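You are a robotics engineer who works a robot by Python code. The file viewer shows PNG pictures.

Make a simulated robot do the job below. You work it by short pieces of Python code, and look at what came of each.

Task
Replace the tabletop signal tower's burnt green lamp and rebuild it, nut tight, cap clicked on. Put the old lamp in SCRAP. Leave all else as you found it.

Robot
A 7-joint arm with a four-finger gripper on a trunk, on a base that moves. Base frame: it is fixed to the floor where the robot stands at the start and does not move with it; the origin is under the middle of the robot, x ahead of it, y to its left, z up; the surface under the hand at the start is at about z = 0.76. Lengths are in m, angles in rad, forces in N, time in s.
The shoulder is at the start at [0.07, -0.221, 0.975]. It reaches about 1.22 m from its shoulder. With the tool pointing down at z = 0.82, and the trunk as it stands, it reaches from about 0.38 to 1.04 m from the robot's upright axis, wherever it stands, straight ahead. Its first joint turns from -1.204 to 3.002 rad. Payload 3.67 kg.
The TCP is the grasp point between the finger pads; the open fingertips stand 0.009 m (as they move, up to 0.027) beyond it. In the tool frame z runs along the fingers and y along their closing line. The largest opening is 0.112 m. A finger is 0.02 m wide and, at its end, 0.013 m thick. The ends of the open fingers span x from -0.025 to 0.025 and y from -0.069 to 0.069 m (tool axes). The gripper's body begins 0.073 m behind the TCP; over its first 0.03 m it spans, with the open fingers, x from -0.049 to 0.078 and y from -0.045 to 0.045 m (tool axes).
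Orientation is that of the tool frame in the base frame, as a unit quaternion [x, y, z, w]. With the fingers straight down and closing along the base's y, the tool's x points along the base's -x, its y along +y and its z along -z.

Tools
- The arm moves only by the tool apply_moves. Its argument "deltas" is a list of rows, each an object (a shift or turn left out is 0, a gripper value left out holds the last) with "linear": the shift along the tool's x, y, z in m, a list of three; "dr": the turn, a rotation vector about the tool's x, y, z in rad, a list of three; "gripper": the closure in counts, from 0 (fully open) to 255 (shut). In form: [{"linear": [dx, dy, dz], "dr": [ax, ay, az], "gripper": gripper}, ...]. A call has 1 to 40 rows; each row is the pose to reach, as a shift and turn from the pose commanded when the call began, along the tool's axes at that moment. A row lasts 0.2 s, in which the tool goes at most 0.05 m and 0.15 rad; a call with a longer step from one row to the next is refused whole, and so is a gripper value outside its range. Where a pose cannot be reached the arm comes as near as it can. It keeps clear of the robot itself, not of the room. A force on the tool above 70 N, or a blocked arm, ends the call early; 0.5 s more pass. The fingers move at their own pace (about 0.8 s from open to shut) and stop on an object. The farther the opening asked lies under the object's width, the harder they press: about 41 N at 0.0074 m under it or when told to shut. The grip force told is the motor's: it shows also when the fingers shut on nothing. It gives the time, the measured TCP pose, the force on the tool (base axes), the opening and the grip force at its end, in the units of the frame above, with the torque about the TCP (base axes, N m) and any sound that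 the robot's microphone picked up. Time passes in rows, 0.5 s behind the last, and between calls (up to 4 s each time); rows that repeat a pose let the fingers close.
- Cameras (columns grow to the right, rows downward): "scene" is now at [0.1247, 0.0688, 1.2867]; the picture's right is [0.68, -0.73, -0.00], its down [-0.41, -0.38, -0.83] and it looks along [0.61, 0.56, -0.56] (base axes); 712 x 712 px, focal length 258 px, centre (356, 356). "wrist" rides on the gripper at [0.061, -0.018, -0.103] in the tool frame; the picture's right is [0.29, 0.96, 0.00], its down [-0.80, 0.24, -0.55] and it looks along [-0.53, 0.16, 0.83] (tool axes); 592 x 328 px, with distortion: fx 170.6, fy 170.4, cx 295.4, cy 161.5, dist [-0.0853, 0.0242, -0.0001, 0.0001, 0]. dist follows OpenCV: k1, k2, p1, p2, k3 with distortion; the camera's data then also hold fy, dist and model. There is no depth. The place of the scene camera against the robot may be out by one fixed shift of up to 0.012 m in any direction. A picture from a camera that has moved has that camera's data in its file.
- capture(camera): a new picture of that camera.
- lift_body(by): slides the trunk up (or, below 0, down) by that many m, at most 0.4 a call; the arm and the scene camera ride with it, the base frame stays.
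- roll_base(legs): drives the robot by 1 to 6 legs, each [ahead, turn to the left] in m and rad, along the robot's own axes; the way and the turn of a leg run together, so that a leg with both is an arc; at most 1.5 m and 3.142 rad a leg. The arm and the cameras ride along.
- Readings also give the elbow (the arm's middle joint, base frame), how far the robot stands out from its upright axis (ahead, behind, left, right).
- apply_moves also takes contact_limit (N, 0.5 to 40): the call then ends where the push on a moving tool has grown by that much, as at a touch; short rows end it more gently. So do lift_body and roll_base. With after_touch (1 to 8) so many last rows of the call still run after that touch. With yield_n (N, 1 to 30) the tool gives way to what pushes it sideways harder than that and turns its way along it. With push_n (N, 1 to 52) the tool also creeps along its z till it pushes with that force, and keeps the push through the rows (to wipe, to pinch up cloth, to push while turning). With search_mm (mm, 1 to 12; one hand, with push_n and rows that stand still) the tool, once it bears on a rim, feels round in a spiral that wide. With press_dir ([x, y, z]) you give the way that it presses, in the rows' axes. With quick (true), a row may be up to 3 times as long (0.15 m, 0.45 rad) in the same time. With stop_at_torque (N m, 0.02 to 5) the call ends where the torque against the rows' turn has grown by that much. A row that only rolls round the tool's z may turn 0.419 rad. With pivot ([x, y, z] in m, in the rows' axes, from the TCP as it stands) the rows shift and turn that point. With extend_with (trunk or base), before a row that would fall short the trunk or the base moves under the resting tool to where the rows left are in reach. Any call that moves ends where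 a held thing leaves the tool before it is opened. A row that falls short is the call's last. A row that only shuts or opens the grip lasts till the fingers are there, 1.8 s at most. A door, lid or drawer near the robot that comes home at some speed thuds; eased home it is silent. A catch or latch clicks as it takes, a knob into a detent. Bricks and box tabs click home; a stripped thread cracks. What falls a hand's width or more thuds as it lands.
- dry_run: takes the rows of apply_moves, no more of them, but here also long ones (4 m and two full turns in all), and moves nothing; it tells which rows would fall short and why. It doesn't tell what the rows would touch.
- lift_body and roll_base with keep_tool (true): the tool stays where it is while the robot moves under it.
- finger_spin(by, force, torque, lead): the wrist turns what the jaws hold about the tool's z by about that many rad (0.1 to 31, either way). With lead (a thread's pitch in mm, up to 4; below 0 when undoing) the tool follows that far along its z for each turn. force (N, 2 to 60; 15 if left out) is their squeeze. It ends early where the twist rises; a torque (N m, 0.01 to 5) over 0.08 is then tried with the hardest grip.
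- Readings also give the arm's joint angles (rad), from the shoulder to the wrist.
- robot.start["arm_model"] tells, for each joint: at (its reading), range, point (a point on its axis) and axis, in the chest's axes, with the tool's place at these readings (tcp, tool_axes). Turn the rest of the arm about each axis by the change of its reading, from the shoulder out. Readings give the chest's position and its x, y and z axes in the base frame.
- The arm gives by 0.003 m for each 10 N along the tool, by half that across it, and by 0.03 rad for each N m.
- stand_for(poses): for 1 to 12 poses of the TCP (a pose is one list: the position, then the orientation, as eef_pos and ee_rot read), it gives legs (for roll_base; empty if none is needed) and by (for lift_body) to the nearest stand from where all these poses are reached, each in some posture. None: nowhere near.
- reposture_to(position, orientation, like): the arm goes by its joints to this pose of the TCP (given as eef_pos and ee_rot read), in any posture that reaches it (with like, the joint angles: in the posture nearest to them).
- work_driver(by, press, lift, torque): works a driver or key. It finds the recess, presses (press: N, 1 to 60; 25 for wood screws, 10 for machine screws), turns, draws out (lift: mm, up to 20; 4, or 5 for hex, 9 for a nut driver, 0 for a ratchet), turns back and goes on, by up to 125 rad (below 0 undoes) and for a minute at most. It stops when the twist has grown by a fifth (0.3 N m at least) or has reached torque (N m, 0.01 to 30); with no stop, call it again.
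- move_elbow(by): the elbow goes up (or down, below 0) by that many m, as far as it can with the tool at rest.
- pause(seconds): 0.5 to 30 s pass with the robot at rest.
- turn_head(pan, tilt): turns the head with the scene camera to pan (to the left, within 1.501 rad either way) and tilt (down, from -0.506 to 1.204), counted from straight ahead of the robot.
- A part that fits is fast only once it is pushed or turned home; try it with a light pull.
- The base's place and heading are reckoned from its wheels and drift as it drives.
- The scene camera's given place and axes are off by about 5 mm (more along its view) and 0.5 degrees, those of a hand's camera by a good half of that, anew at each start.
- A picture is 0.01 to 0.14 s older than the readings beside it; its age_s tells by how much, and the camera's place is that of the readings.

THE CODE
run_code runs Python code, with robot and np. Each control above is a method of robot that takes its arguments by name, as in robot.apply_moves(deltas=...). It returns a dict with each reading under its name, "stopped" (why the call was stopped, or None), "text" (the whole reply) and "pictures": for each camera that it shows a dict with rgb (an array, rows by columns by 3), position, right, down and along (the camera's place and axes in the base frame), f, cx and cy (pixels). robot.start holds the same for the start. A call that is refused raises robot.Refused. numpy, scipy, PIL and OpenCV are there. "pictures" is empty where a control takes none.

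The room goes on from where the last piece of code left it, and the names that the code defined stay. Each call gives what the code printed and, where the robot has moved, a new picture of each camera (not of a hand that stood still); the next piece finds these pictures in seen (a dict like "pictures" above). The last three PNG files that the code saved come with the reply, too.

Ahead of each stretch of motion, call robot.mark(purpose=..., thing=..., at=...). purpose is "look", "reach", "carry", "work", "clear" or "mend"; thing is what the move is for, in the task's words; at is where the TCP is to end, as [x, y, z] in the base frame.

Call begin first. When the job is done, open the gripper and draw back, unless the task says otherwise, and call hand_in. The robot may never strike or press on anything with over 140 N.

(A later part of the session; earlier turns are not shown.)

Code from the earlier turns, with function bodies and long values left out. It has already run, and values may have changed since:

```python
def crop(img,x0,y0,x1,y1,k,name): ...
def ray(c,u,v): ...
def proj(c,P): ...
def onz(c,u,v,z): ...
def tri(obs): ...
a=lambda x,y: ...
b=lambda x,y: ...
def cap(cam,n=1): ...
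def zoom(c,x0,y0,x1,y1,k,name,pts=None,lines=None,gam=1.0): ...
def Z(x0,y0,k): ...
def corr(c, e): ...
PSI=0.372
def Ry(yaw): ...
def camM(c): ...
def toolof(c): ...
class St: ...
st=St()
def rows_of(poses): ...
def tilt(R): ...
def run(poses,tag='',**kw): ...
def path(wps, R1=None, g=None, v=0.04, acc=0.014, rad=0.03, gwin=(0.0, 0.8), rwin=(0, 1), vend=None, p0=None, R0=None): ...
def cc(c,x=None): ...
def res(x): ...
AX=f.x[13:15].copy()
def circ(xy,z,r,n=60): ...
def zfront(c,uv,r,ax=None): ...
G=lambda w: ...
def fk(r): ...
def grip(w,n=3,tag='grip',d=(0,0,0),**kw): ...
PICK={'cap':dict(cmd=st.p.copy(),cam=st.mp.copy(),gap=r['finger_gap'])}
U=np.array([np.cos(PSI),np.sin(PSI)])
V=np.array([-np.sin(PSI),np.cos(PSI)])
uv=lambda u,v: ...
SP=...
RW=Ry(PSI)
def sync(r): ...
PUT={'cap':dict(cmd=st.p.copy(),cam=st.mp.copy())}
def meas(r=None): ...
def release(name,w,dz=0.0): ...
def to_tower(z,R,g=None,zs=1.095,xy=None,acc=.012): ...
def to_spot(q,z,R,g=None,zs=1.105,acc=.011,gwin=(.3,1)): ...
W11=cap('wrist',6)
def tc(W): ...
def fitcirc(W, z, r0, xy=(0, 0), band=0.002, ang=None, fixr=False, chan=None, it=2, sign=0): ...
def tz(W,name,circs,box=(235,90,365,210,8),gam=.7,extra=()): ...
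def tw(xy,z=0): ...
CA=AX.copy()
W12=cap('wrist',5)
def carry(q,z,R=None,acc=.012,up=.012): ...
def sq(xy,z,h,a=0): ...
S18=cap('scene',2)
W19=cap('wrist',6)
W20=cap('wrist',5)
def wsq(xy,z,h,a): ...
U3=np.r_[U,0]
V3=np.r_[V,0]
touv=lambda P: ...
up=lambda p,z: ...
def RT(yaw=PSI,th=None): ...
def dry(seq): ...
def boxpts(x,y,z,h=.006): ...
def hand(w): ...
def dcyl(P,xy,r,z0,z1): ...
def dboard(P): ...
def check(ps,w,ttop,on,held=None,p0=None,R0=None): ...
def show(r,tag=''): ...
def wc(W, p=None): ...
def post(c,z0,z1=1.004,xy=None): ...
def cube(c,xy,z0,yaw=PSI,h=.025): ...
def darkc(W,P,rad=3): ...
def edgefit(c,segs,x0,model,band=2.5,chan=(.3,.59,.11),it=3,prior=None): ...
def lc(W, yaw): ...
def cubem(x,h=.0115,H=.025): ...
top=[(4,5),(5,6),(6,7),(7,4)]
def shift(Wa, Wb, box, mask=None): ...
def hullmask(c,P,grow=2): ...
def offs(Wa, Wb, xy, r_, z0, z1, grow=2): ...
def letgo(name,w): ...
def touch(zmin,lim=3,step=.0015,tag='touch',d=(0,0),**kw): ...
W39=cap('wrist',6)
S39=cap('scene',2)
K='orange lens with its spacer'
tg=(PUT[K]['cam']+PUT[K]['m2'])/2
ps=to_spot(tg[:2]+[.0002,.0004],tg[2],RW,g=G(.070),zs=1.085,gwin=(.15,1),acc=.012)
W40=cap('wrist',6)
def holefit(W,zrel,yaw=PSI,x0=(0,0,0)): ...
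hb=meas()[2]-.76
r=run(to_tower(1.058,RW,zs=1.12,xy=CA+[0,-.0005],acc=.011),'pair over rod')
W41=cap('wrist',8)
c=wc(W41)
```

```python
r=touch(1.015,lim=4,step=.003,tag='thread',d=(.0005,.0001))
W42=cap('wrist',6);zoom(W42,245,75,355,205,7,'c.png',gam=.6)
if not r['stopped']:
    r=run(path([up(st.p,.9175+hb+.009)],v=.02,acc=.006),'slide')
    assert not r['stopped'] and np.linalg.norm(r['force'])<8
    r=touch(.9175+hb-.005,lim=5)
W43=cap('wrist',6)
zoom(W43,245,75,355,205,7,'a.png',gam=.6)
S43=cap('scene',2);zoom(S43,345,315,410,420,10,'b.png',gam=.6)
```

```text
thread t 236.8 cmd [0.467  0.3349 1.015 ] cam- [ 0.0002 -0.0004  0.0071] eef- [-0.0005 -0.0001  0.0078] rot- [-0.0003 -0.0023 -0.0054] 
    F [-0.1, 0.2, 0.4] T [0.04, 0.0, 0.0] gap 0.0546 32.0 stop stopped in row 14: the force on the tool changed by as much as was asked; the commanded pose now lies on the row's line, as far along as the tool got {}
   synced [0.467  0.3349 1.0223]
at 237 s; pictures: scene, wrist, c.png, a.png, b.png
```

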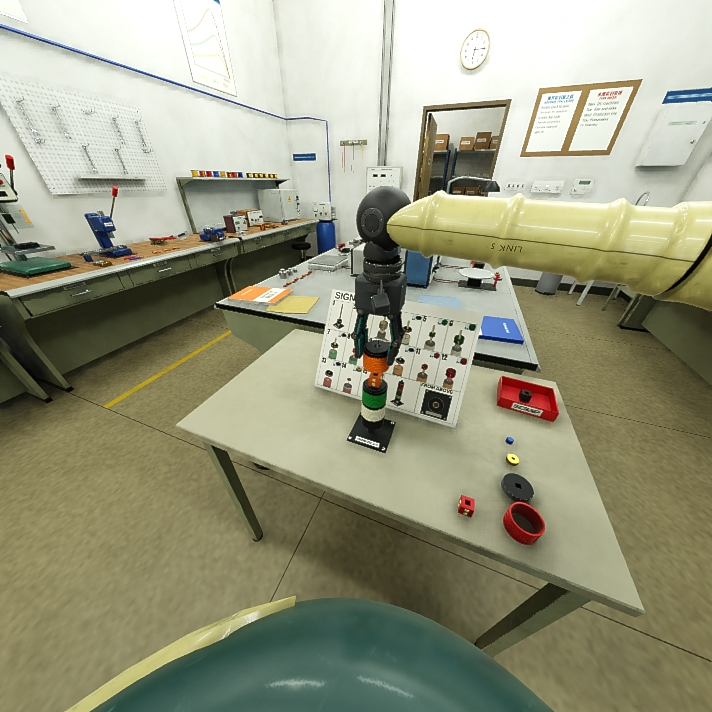

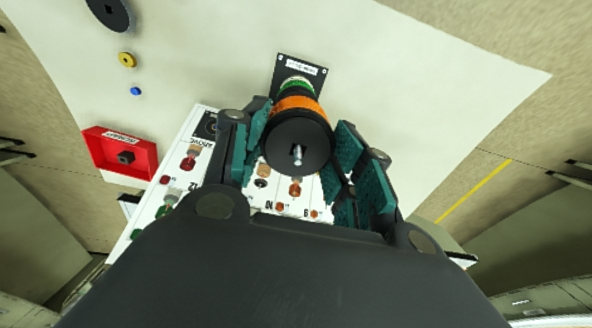

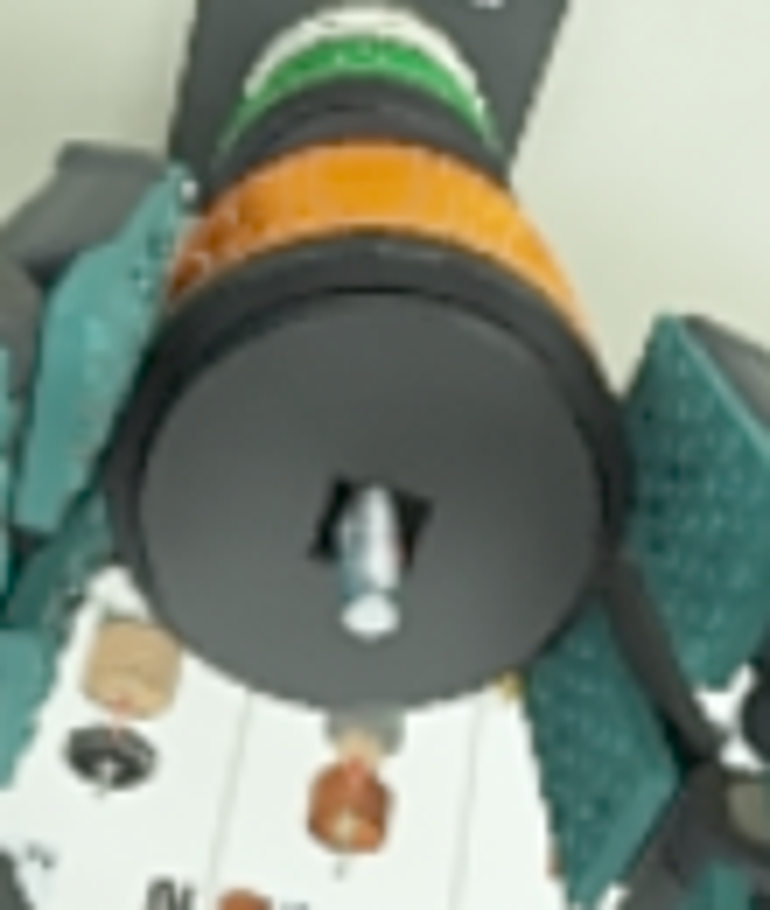

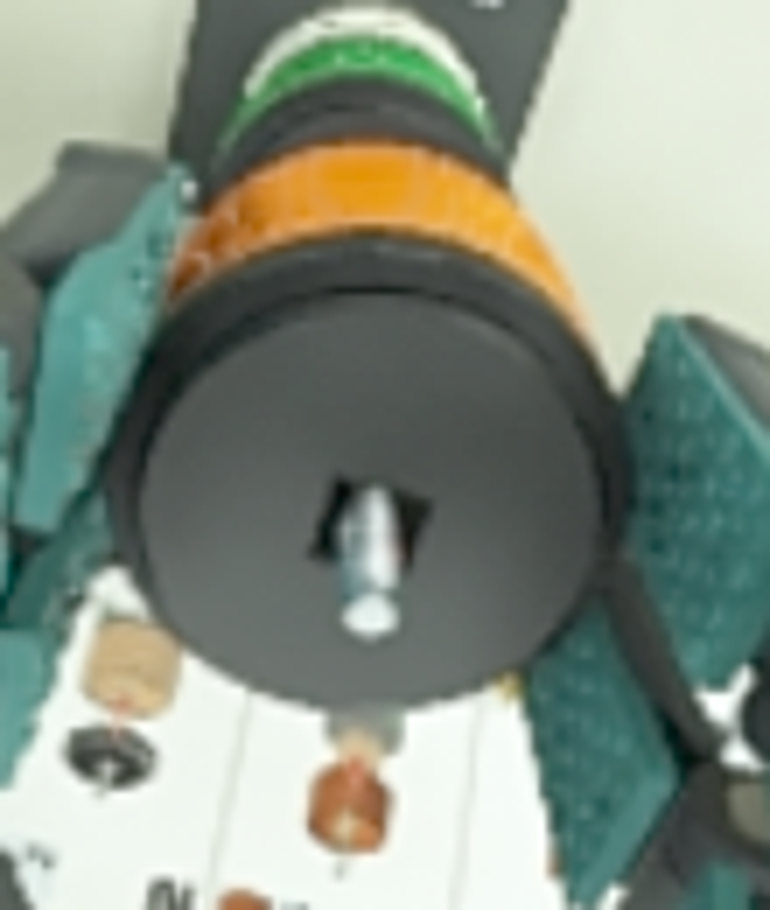

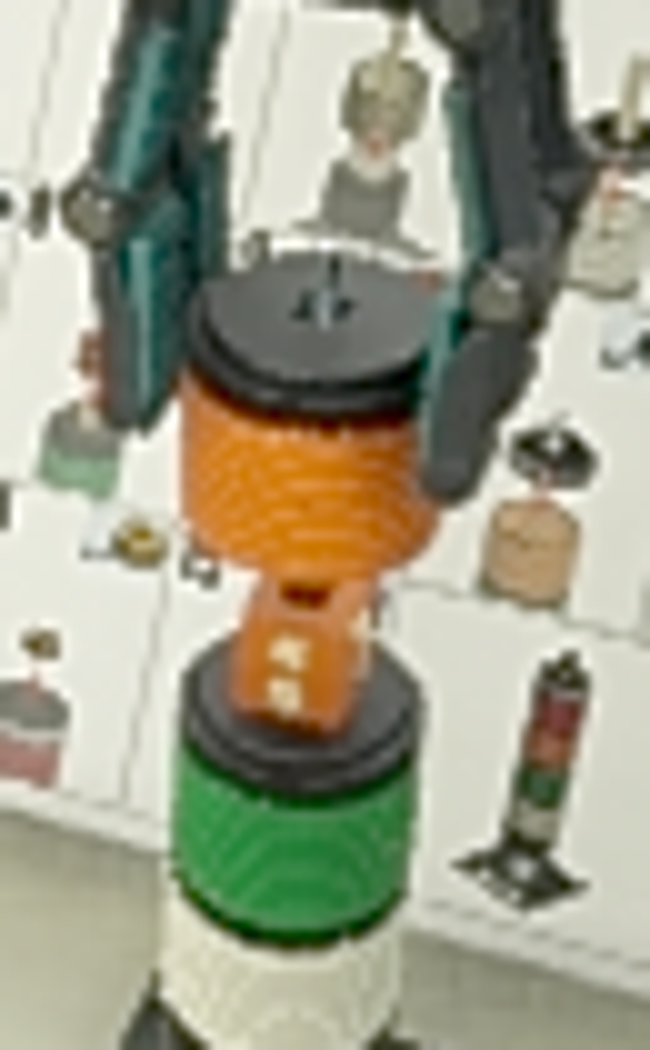

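```python
W43=cap('wrist',12)
def tipc(W,zrel,rad=5):
    c=lc(W,PSI);q=proj(c,[0,0,zrel])[0]
    # far half of the rod's end
    im=W['rgb'].astype(float).mean(2)
    def model(x):
        t=np.radians(np.linspace(-100,100,11)+17);return np.c_[x[0]+x[2]*np.cos(t),x[1]+x[2]*np.sin(t),np.full(11,zrel)]
    return edgefit(c,[(i,i+1) for i in range(10)],[0,0,.0024],model,band=2.5)
def disc(W,zrel,r0,a0=-100,a1=100,x0=(0,0),band=1.5):
    def model(x):
        t=np.radians(np.linspace(a0,a1,41)+17);return np.c_[x[0]+x[2]*np.cos(t),x[1]+x[2]*np.sin(t),np.full(41,zrel)]
    return edgefit(lc(W,PSI),[(i,i+1) for i in range(40)],[*x0,r0],model,band=band)
print('tip now',tipc(W43,.0116),onz(lc(W43,PSI),*Z(245,75,7)(371,614),.0116))
print('tip W11',tipc(W11,.0083),'cover',disc(W11,-.0148,.0275,-80,80,(0,-.0015)))
print('tip W12',tipc(W12,.0080),'cover',disc(W12,-.0151,.0275,-70,40))
for n,W in [('now',W43),('W41',W41),('W40',W40),('orig held',PICK['orange lens']['W']),('W19',W19),('W20',W20)]:
    print(n,edgefit(lc(W,PSI),[(i,i+1) for i in list(range(20))+list(range(21,41))],[0,0],lambda x:np.vstack([circ(x,-.0074,.0278,61)[np.r_[50:60,0:11]],circ(x,-.0134,.0278,61)[20:41]]),band=2))
for p in [(339,475),(433,500),(407,575),(308,556)]:print(onz(lc(W43,PSI),*Z(245,75,7)(*p),-.0031))
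c=lc(W43,PSI)
zoom(W43,280,132,316,172,26,'a.png',lines=[proj(c,sq([0,0],-.0031,.005)),proj(c,circ([0,0],.0116,.0024)),proj(c,circ([0,0],-.0031,.003))],gam=.5)
```

```text
tip now (array([-0.0009, -0.0003,  0.0024]), 30, 0.16655095325500485) [-0.0008 -0.0003  0.0116]
tip W11 (array([-0.0002, -0.0014,  0.0021]), 30, 0.03441732501288389) cover (array([-0.0003, -0.0015,  0.0275]), 119, 0.12428119446872313)
tip W12 (array([-0.0001, -0.0002,  0.002 ]), 30, 0.05273842229196821) cover (array([ 0.0009, -0.0002,  0.0272]), 116, 0.11975652312495876)
now (array([-0.0012, -0.0004]), 115, 0.23841915845892098)
W41 (array([-0.0013, -0.0005]), 117, 0.18405716582534143)
W40 (array([-0.0013, -0.0002]), 120, 0.18461063469103792)
orig held (array([-0.0008, -0.0003]), 103, 0.18156468505586906)
W19 (array([-0.0006, -0.0004]), 106, 0.2507254286598857)
W20 (array([-0.0008, -0.0003]), 114, 0.17421952100923002)
[-0.0063 -0.005  -0.0031]
[-0.0062  0.0048 -0.0031]
[ 0.003   0.005  -0.0031]
[ 0.0036 -0.0055 -0.0031]
at 237 s; pictures: a.png
```

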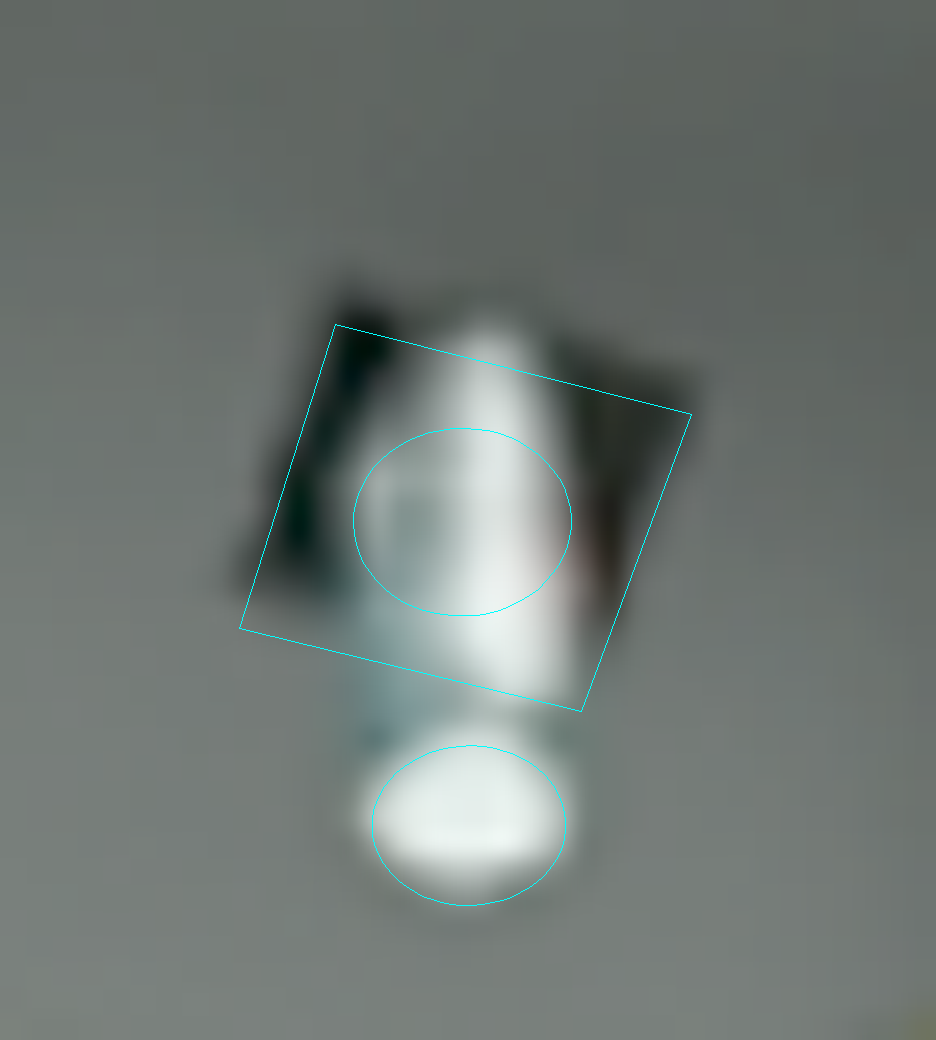

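```python
xy=st.p[:2]+.0009*U;z0=st.p[2]
r=run([(np.r_[xy,z0+dz],st.R,None) for dz in(.0005,-.0005,-.002,-.004,-.006,-.008)],'thread2',contact_limit=4)
if r['stopped']: sync(r)
else:
    r=run(path([up(st.p,.9175+hb+.009)],v=.02,acc=.006),'slide')
    assert not r['stopped'] and np.linalg.norm(r['force'])<8
    r=touch(.9175+hb-.005,lim=5)
W44=cap('wrist',6)
zoom(W44,245,75,355,205,7,'a.png',gam=.6)
S44=cap('scene',2);zoom(S44,345,315,410,420,10,'b.png',gam=.6)
```

```text
thread2 t 238.3 cmd [0.4678 0.3353 1.0143] cam- [-0.0006  0.0015  0.0016] eef- [0.0002 0.0007 0.0002] rot- [-0.0007 -0.0022 -0.0055] 
    F [0.5, 0.5, -0.6] T [0.0, 0.01, -0.01] gap 0.0546 32.0 stop  {}
slide t 239.8 cmd [0.4678 0.3353 0.9767] cam- [-0.0008  0.0002  0.0007] eef- [ 0.0003 -0.0002  0.    ] rot- [ 0.0002 -0.0016 -0.0061] 
    F [0.0, 0.1, 0.6] T [0.04, 0.03, 0.03] gap 0.0546 31.8 stop  {}
touch t 242.3 cmd [0.4678 0.3353 0.9627] cam- [ 0.0003 -0.0003  0.0056] eef- [-0.0002 -0.0005  0.0045] rot- [-0.0014 -0.0021 -0.0057] 
    F [-0.6, 0.0, 0.6] T [0.02, 0.01, 0.02] gap 0.0546 31.6 stop stopped in row 10: the force on the tool changed by as much as was asked; the commanded pose now lies on the row's line, as far along as the tool got {}
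   synced [0.4678 0.3353 0.9675]
at 242 s; pictures: scene, wrist, a.png, b.png
```

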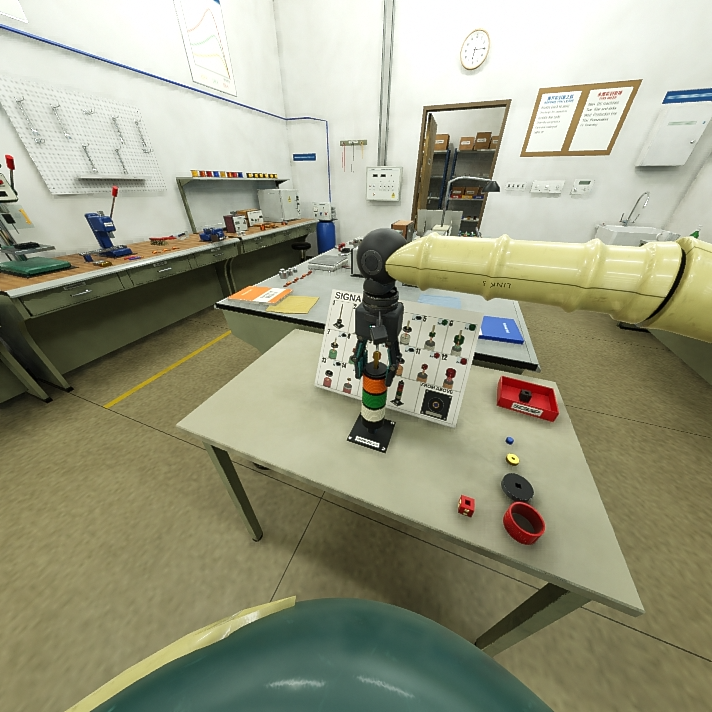

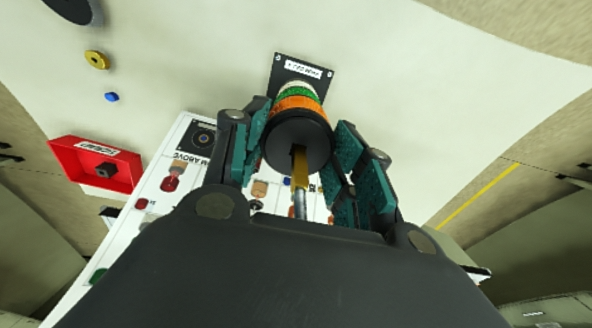

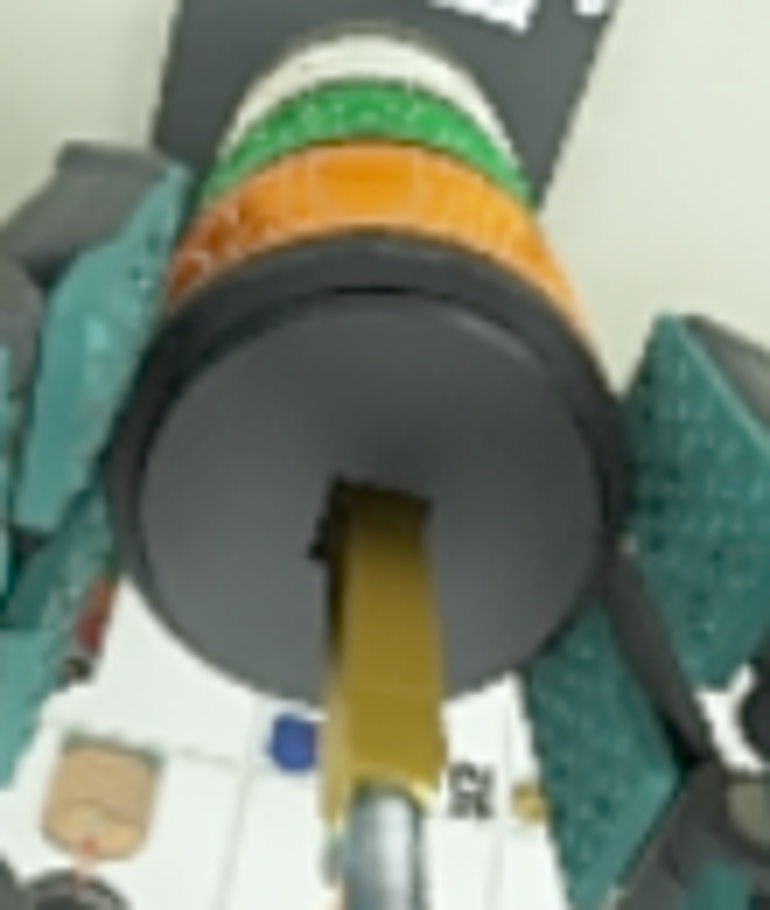

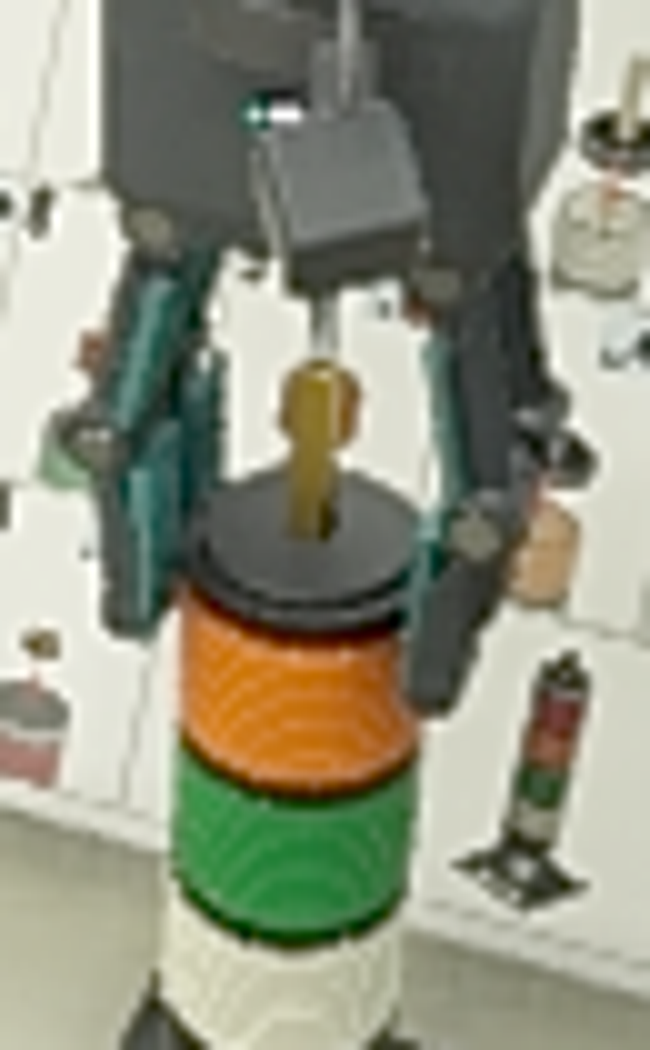

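```python
letgo(K,.070)
K='red lamp';tg=(PUT[K]['cam']+PUT[K]['m2'])/2;print(tg)
robot.mark(purpose='reach',thing=K,at=tg.tolist())
ps=to_spot(tg[:2]+[0,.0003],tg[2],RW,g=G(.040),zs=1.085,gwin=(.35,1),acc=.012)
r=run(ps,'at red lamp')
W45=cap('wrist',8)
o=offs(PUT[K]['W'],W45,SP[K],.017,.76,.785)
print(holefit(W45,.785-meas()[2]),edgefit(lc(W45,PSI),top+[(2,3),(3,7)],[0,0,0,.0115],lambda x:cubem([x[0],x[1],.76-meas()[2],x[2]],x[3])))
zoom(W45,255,95,345,185,9,'a.png',gam=.6)
S45=cap('scene',2);zoom(S45,355,328,400,425,10,'b.png',gam=.6);zoom(S18,355,328,400,425,10,'c.png',gam=.6)
```

```text
open t 243.0 cmd [0.4678 0.3353 0.9675] cam- [ 0.0005 -0.0004  0.0005] eef- [-0.     -0.0005 -0.0005] rot- [-0.0014 -0.0018 -0.0058] 
    F [-0.5, 0.0, 0.2] T [0.0, -0.06, 0.02] gap 0.0698 0.1 stop  {'mean force': [0.11, 0.0, -0.09]}
[0.4443 0.081  0.7911]
at red lamp t 246.7 cmd [0.4443 0.0813 0.7911] cam- [-0.0005  0.0007  0.0012] eef- [-0.0004 -0.0014  0.0008] rot- [-0.     -0.0008 -0.0062] 
    F [-0.1, 0.6, -0.8] T [0.01, -0.01, 0.0] gap 0.0402 0.1 stop  {}
   px [-0.3446  0.4939] res 1.68 move [0.0005 0.0001 0.    ] u,v 0.0004954599348494817 -0.00012945689163624201
(array([ 0.001 , -0.0008,  0.0498,  0.0049]), 34, 0.1265062575221919) (array([ 0.0009, -0.0007,  0.0054,  0.0112]), 95, 0.2345676002950299)
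at 247 s; pictures: scene, wrist, a.png, b.png, c.png
```

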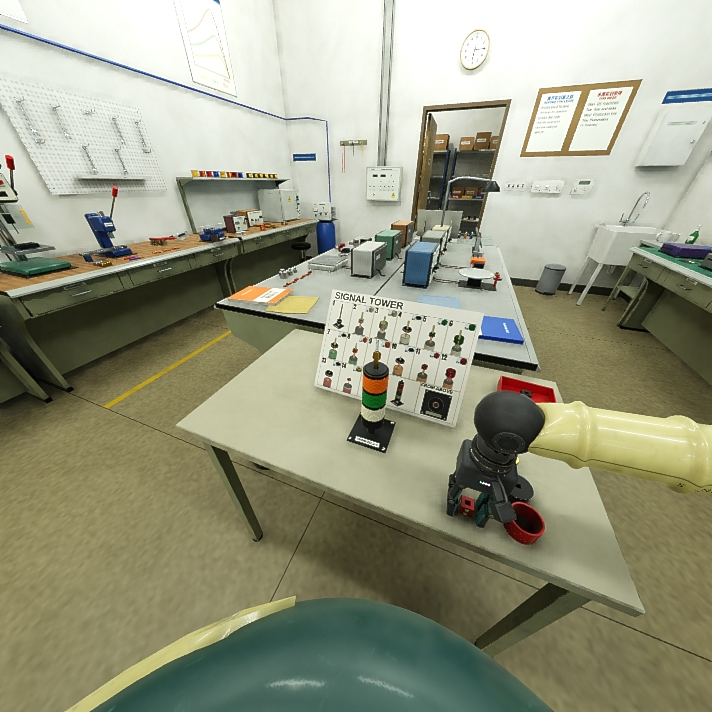

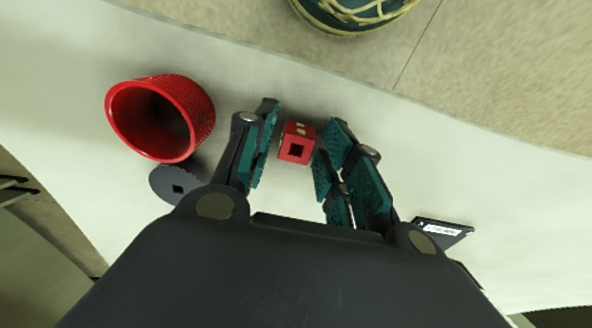

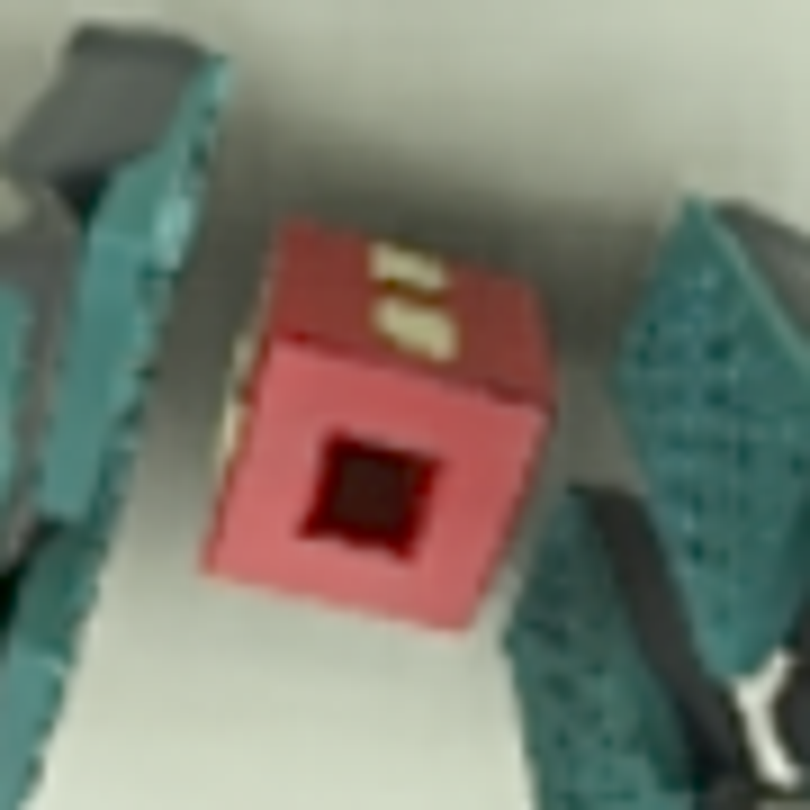

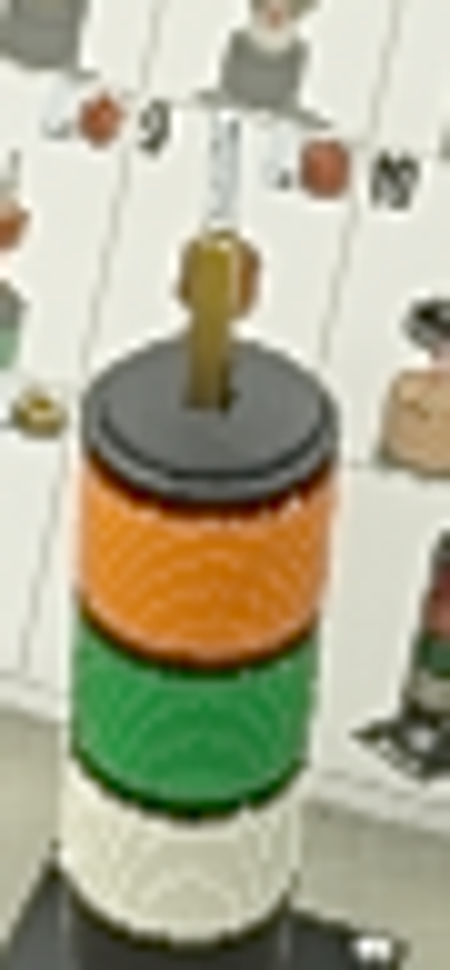

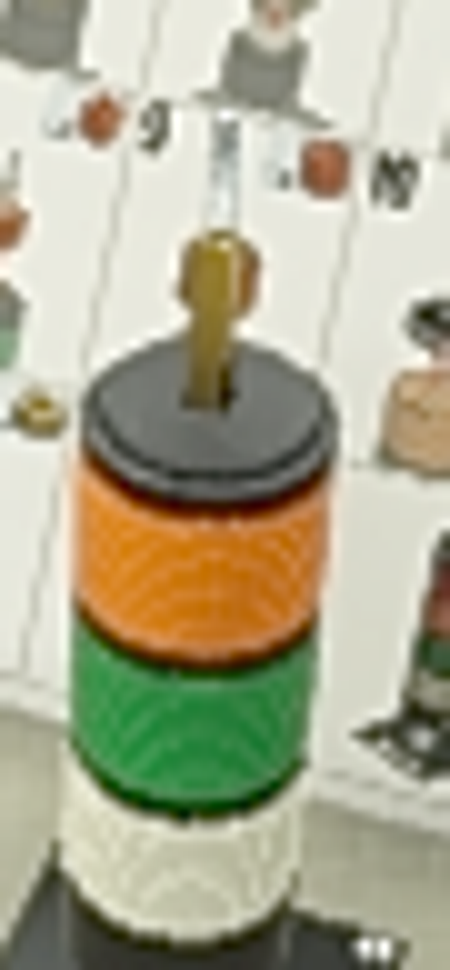

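```python
r=grip(.0185,3,d=.0006*U3-.0004*V3)
assert .021<r['finger_gap']<.028 and np.linalg.norm(r['force'])<10
hb=meas()[2]-.76
robot.mark(purpose='carry',thing=K,at=[*CA,.997])
r=run(to_tower(1.034+hb+.006,RW,zs=1.108,xy=CA+[.0002,-.0003],acc=.011),'lamp over rod')
W46=cap('wrist',8);c=wc(W46)
print(hb,holefit(W46,.025-hb),touv(meas()))
zoom(W46,255,60,345,175,9,'a.png',lines=post(c,.965,1.006)+[proj(c,circ(AX,.9605,.0278))],gam=.6)
```

```text
grip t 247.6 cmd [0.445  0.0812 0.7911] cam- [-0.001   0.0008  0.0001] eef- [0.0003 0.0003 0.0009] rot- [ 0.0012 -0.0008 -0.0067] 
    F [0.2, -0.4, 0.8] T [0.01, -0.01, 0.01] gap 0.024 24.8 stop  {'mean force': [0.1, -0.2, 0.26]}
lamp over rod t 251.0 cmd [0.4668 0.3349 1.0716] cam- [-0.0005  0.0011  0.0005] eef- [-0.0002  0.001   0.    ] rot- [ 0.0001 -0.0002 -0.0046] 
    F [-0.2, -0.6, -0.5] T [-0.04, 0.01, 0.02] gap 0.024 24.4 stop  {}
0.03159495352023711 (array([ 0.0005, -0.0006,  0.0179,  0.0046]), 30, 0.26661752523167126) [[0.0002 0.0008 1.0719]]
at 251 s; pictures: scene, wrist, a.png
```

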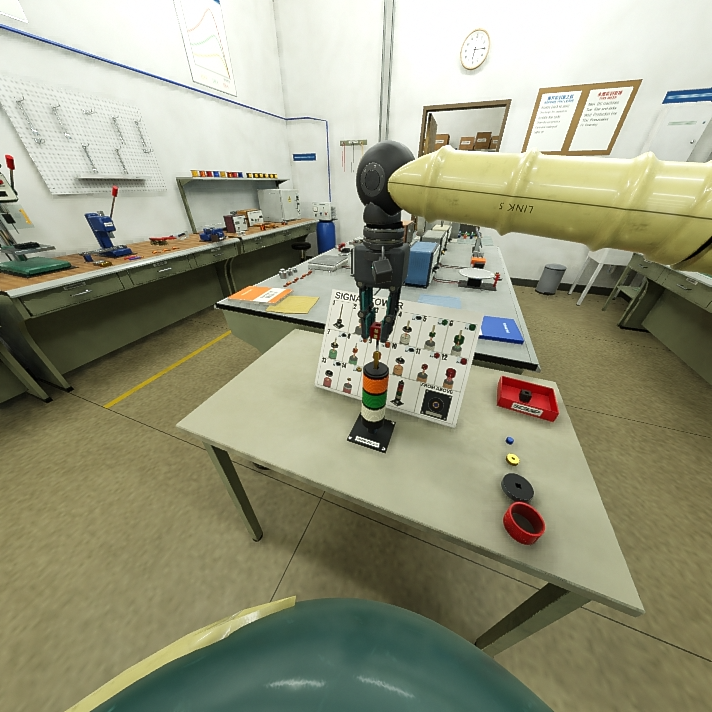

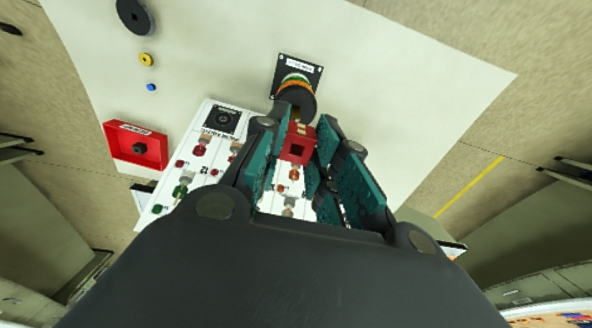

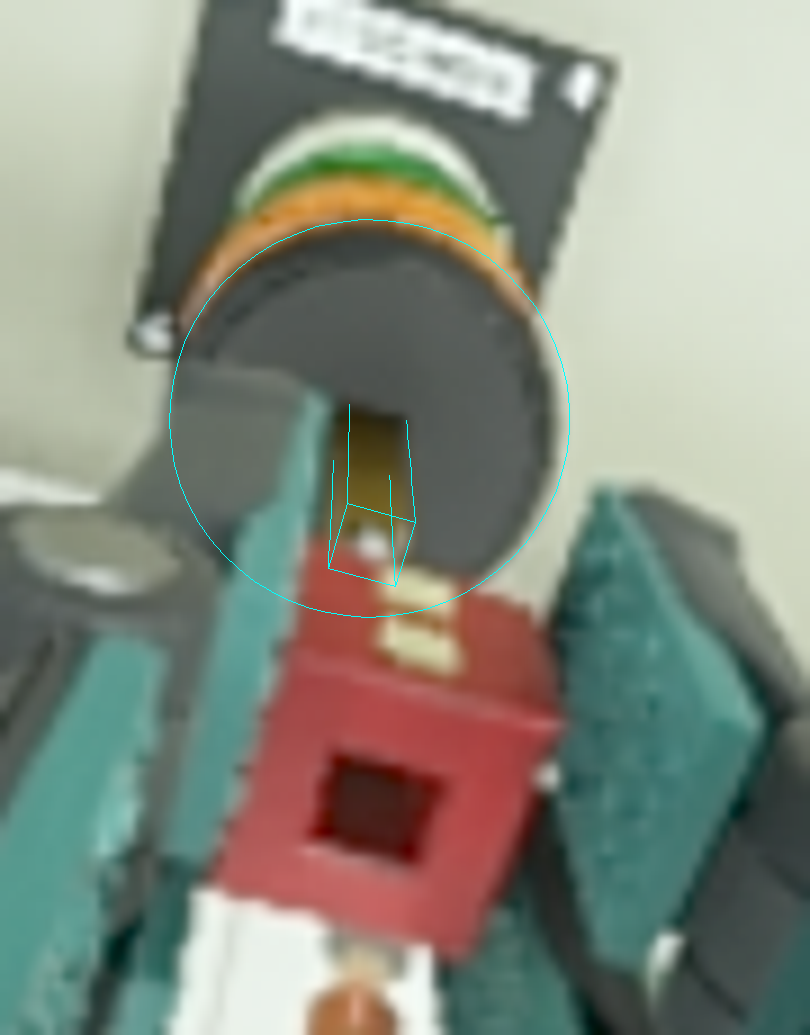

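```python
r=touch(.9648+hb+.005,lim=4,step=.0035,tag='thread',d=(-.0003,-.0006))
if not r['stopped']:
    r=touch(.9648+hb-.005,lim=4)
W47=cap('wrist',6);c=wc(W47)
zoom(W47,250,95,345,205,9,'a.png',lines=cube(c,AX,.9648),gam=.6)
```

```text
thread t 255.5 cmd [0.4667 0.3342 1.0014] cam- [ 0.0002  0.0006 -0.0002] eef- [-0.0003  0.0008 -0.0005] rot- [ 0.0025  0.0007 -0.0065] 
    F [-0.6, -0.1, -0.7] T [0.02, 0.0, 0.01] gap 0.024 24.5 stop  {}
touch t 257.2 cmd [0.4667 0.3342 0.9914] cam- [-0.0009  0.0004  0.0055] eef- [-0.0012  0.0004  0.0063] rot- [ 0.0003 -0.0013 -0.0047] 
    F [0.0, -0.1, 0.1] T [0.0, -0.02, 0.02] gap 0.024 24.5 stop stopped in row 6: the force on the tool changed by as much as was asked; the commanded pose now lies on the row's line, as far along as the tool got {}
   synced [0.4667 0.3342 0.9973]
at 257 s; pictures: scene, wrist, a.png
```

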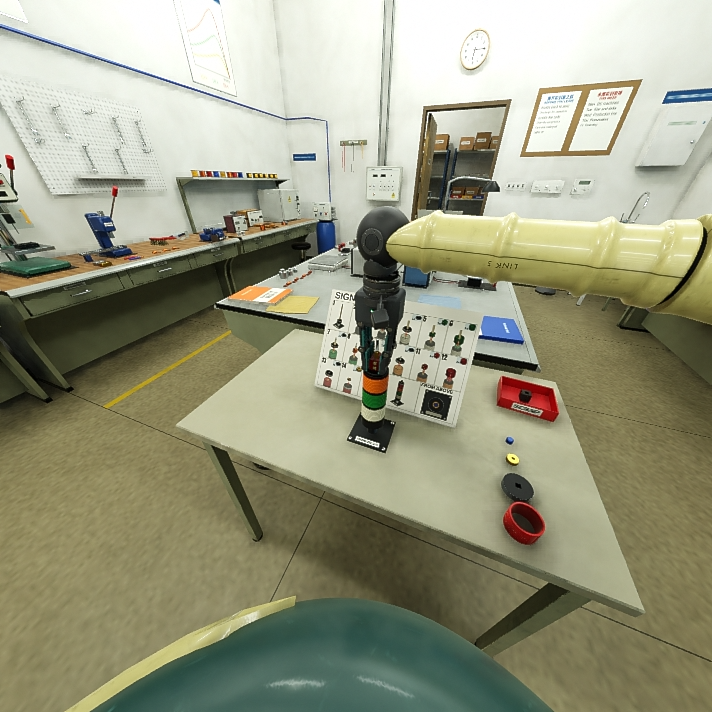

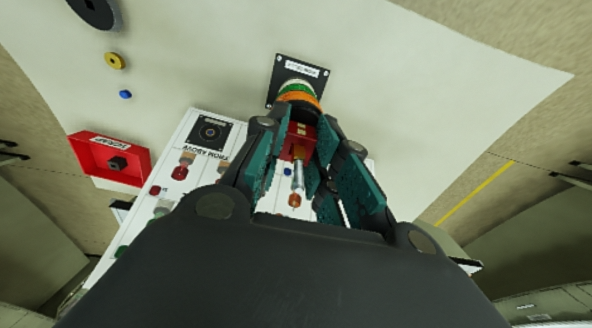

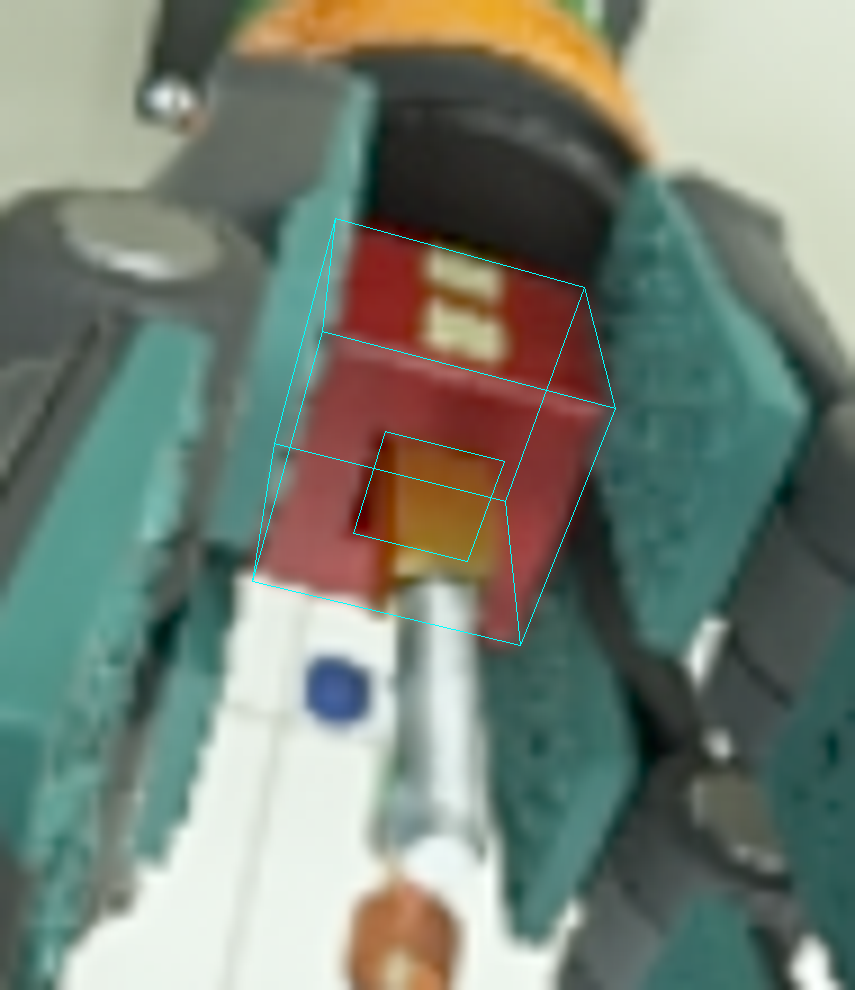

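```python
letgo(K,.040)
K='red lens';tg=(PUT[K]['cam']+PUT[K]['m2'])/2;print(tg)
robot.mark(purpose='reach',thing=K,at=tg.tolist())
ps=to_spot(tg[:2]+[.0003,.0002],tg[2],RW,g=G(.070),zs=1.085,gwin=(.15,1),acc=.012)
r=run(ps,'at red lens')
W48=cap('wrist',8)
o=offs(PUT[K]['W'],W48,SP[K],.028,.76,.797)
print(fitcirc(W48,meas()[2]-.797,.0245,band=.0015),fitcirc(PUT[K]['Wheld'],-.0025,.0245,band=.0015))
zoom(W48,245,90,355,200,8,'a.png',gam=.6)
```

```text
open t 258.2 cmd [0.4667 0.3342 0.9973] cam- [-0.0007  0.0003 -0.0005] eef- [-0.001   0.0003  0.0002] rot- [ 0.0002 -0.0009 -0.0048] 
    F [0.0, 0.3, 0.4] T [-0.03, -0.02, -0.02] gap 0.0405 0.0 stop  {'mean force': [-0.23, 0.3, 0.36]}
[ 0.4827 -0.0082  0.7944]
at red lens t 262.0 cmd [ 0.483  -0.008   0.7944] cam- [-0.0015 -0.0001 -0.0002] eef- [-0.0017 -0.0006  0.0008] rot- [ 0.0013  0.0016 -0.0062] 
    F [0.2, -0.7, -0.2] T [-0.01, 0.05, 0.0] gap 0.0702 0.0 stop  {}
   px [-0.4016  0.5992] res 1.31 move [0.0006 0.0001 0.    ] u,v 0.0005781970247327768 -0.00013895405314826332
(array([-0.0008, -0.0007,  0.0245]), 87, 0.2124049119316372) (array([-0.0001, -0.0008,  0.0245]), 89, 0.22770200753792147)
at 262 s; pictures: scene, wrist, a.png
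```

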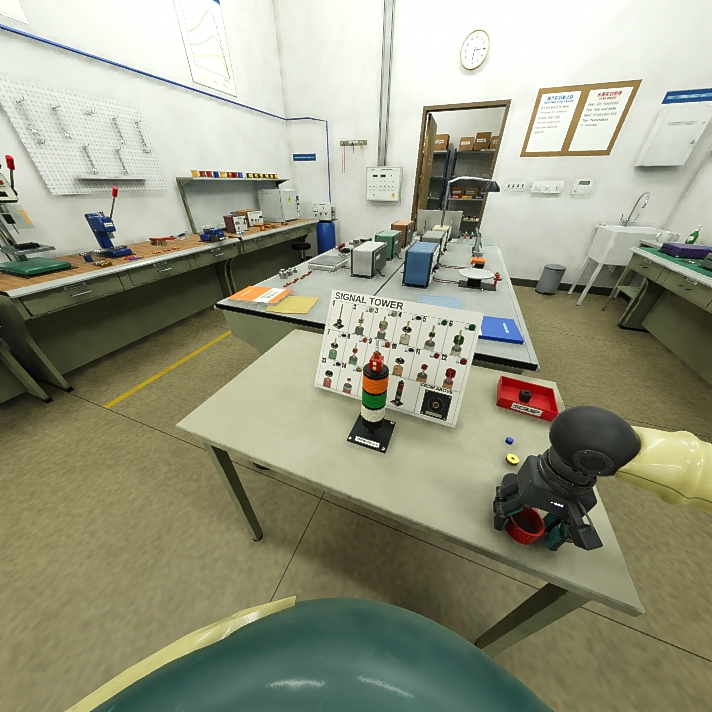

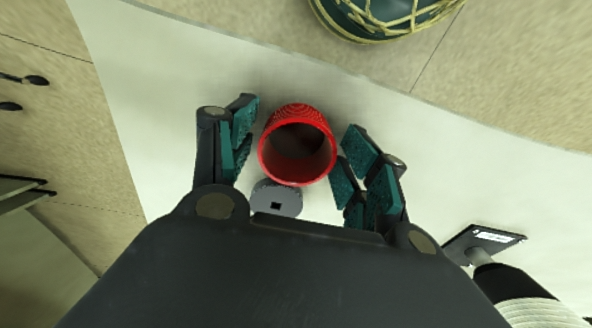

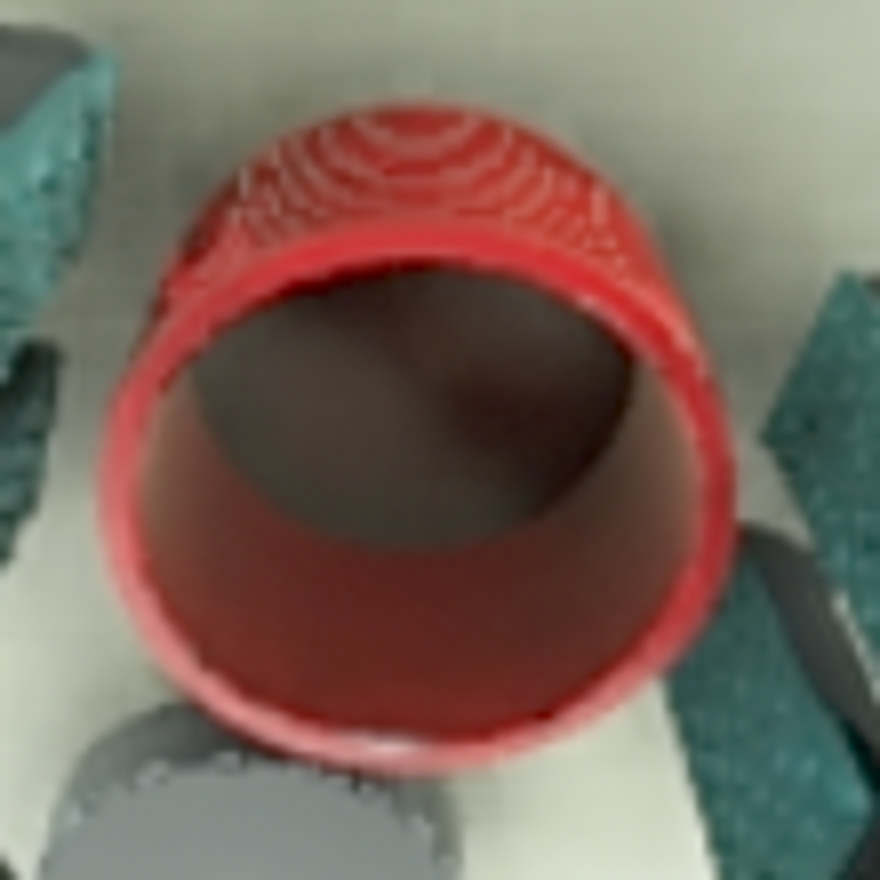

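```python
r=grip(.0485,3,d=.0007*U3-.0002*V3)
assert .050<r['finger_gap']<.058 and np.linalg.norm(r['force'])<10
hb=meas()[2]-.76
robot.mark(purpose='carry',thing=K,at=[*CA,.996])
r=run(to_tower(.961+hb+.009,RW,zs=1.105,xy=CA+[.0004,-.0006],acc=.010),'lens over seat')
W49=cap('wrist',8);c=lc(W49,PSI);zm=meas()[2]
print(hb,touv(meas()),fitcirc(W49,hb-.037,.0245,band=.0015),'orig',fitcirc(PICK['red lens']['W'],-.0025,.0245,band=.0015))
zoom(W49,245,95,355,205,9,'a.png',lines=[proj(c,circ([0,0],1.034-zm,.0024)),proj(c,sq([0,0],.990-zm,.0115)),proj(c,circ([0,0],.037-hb,.0245))],gam=.6)
W=PICK['red lens']['W'];c=lc(W,PSI);zm=.9956
zoom(W,245,95,355,205,9,'b.png',lines=[proj(c,circ([0,0],1.034-zm,.0024)),proj(c,sq([0,0],.990-zm,.0115)),proj(c,circ([0,0],.0025,.0245))],gam=.6)
```

```text
grip t 263.2 cmd [ 0.4837 -0.008   0.7944] cam- [-0.0009  0.0005  0.0008] eef- [-0.0007 -0.0005  0.0009] rot- [ 0.0016  0.0006 -0.0057] 
    F [-0.3, -0.3, 0.5] T [-0.05, -0.05, -0.01] gap 0.0546 24.6 stop  {'mean force': [-0.83, -0.53, 0.13]}
lens over seat t 267.2 cmd [0.467  0.3346 1.0053] cam- [0.0009 0.0007 0.0002] eef- [-0.0003  0.0004 -0.0005] rot- [ 0.0016  0.0007 -0.0053] 
    F [0.0, 0.6, -0.9] T [0.01, 0.01, 0.01] gap 0.0546 23.3 stop  {}
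0.035267064537298554 [[ 0.0006 -0.0003  1.0051]] (array([-0.0002, -0.0006,  0.0243]), 87, 0.19447316049236996) orig (array([ 0.0002, -0.0006,  0.0243]), 87, 0.16654407142803473)
at 267 s; pictures: scene, wrist, a.png, b.png
```

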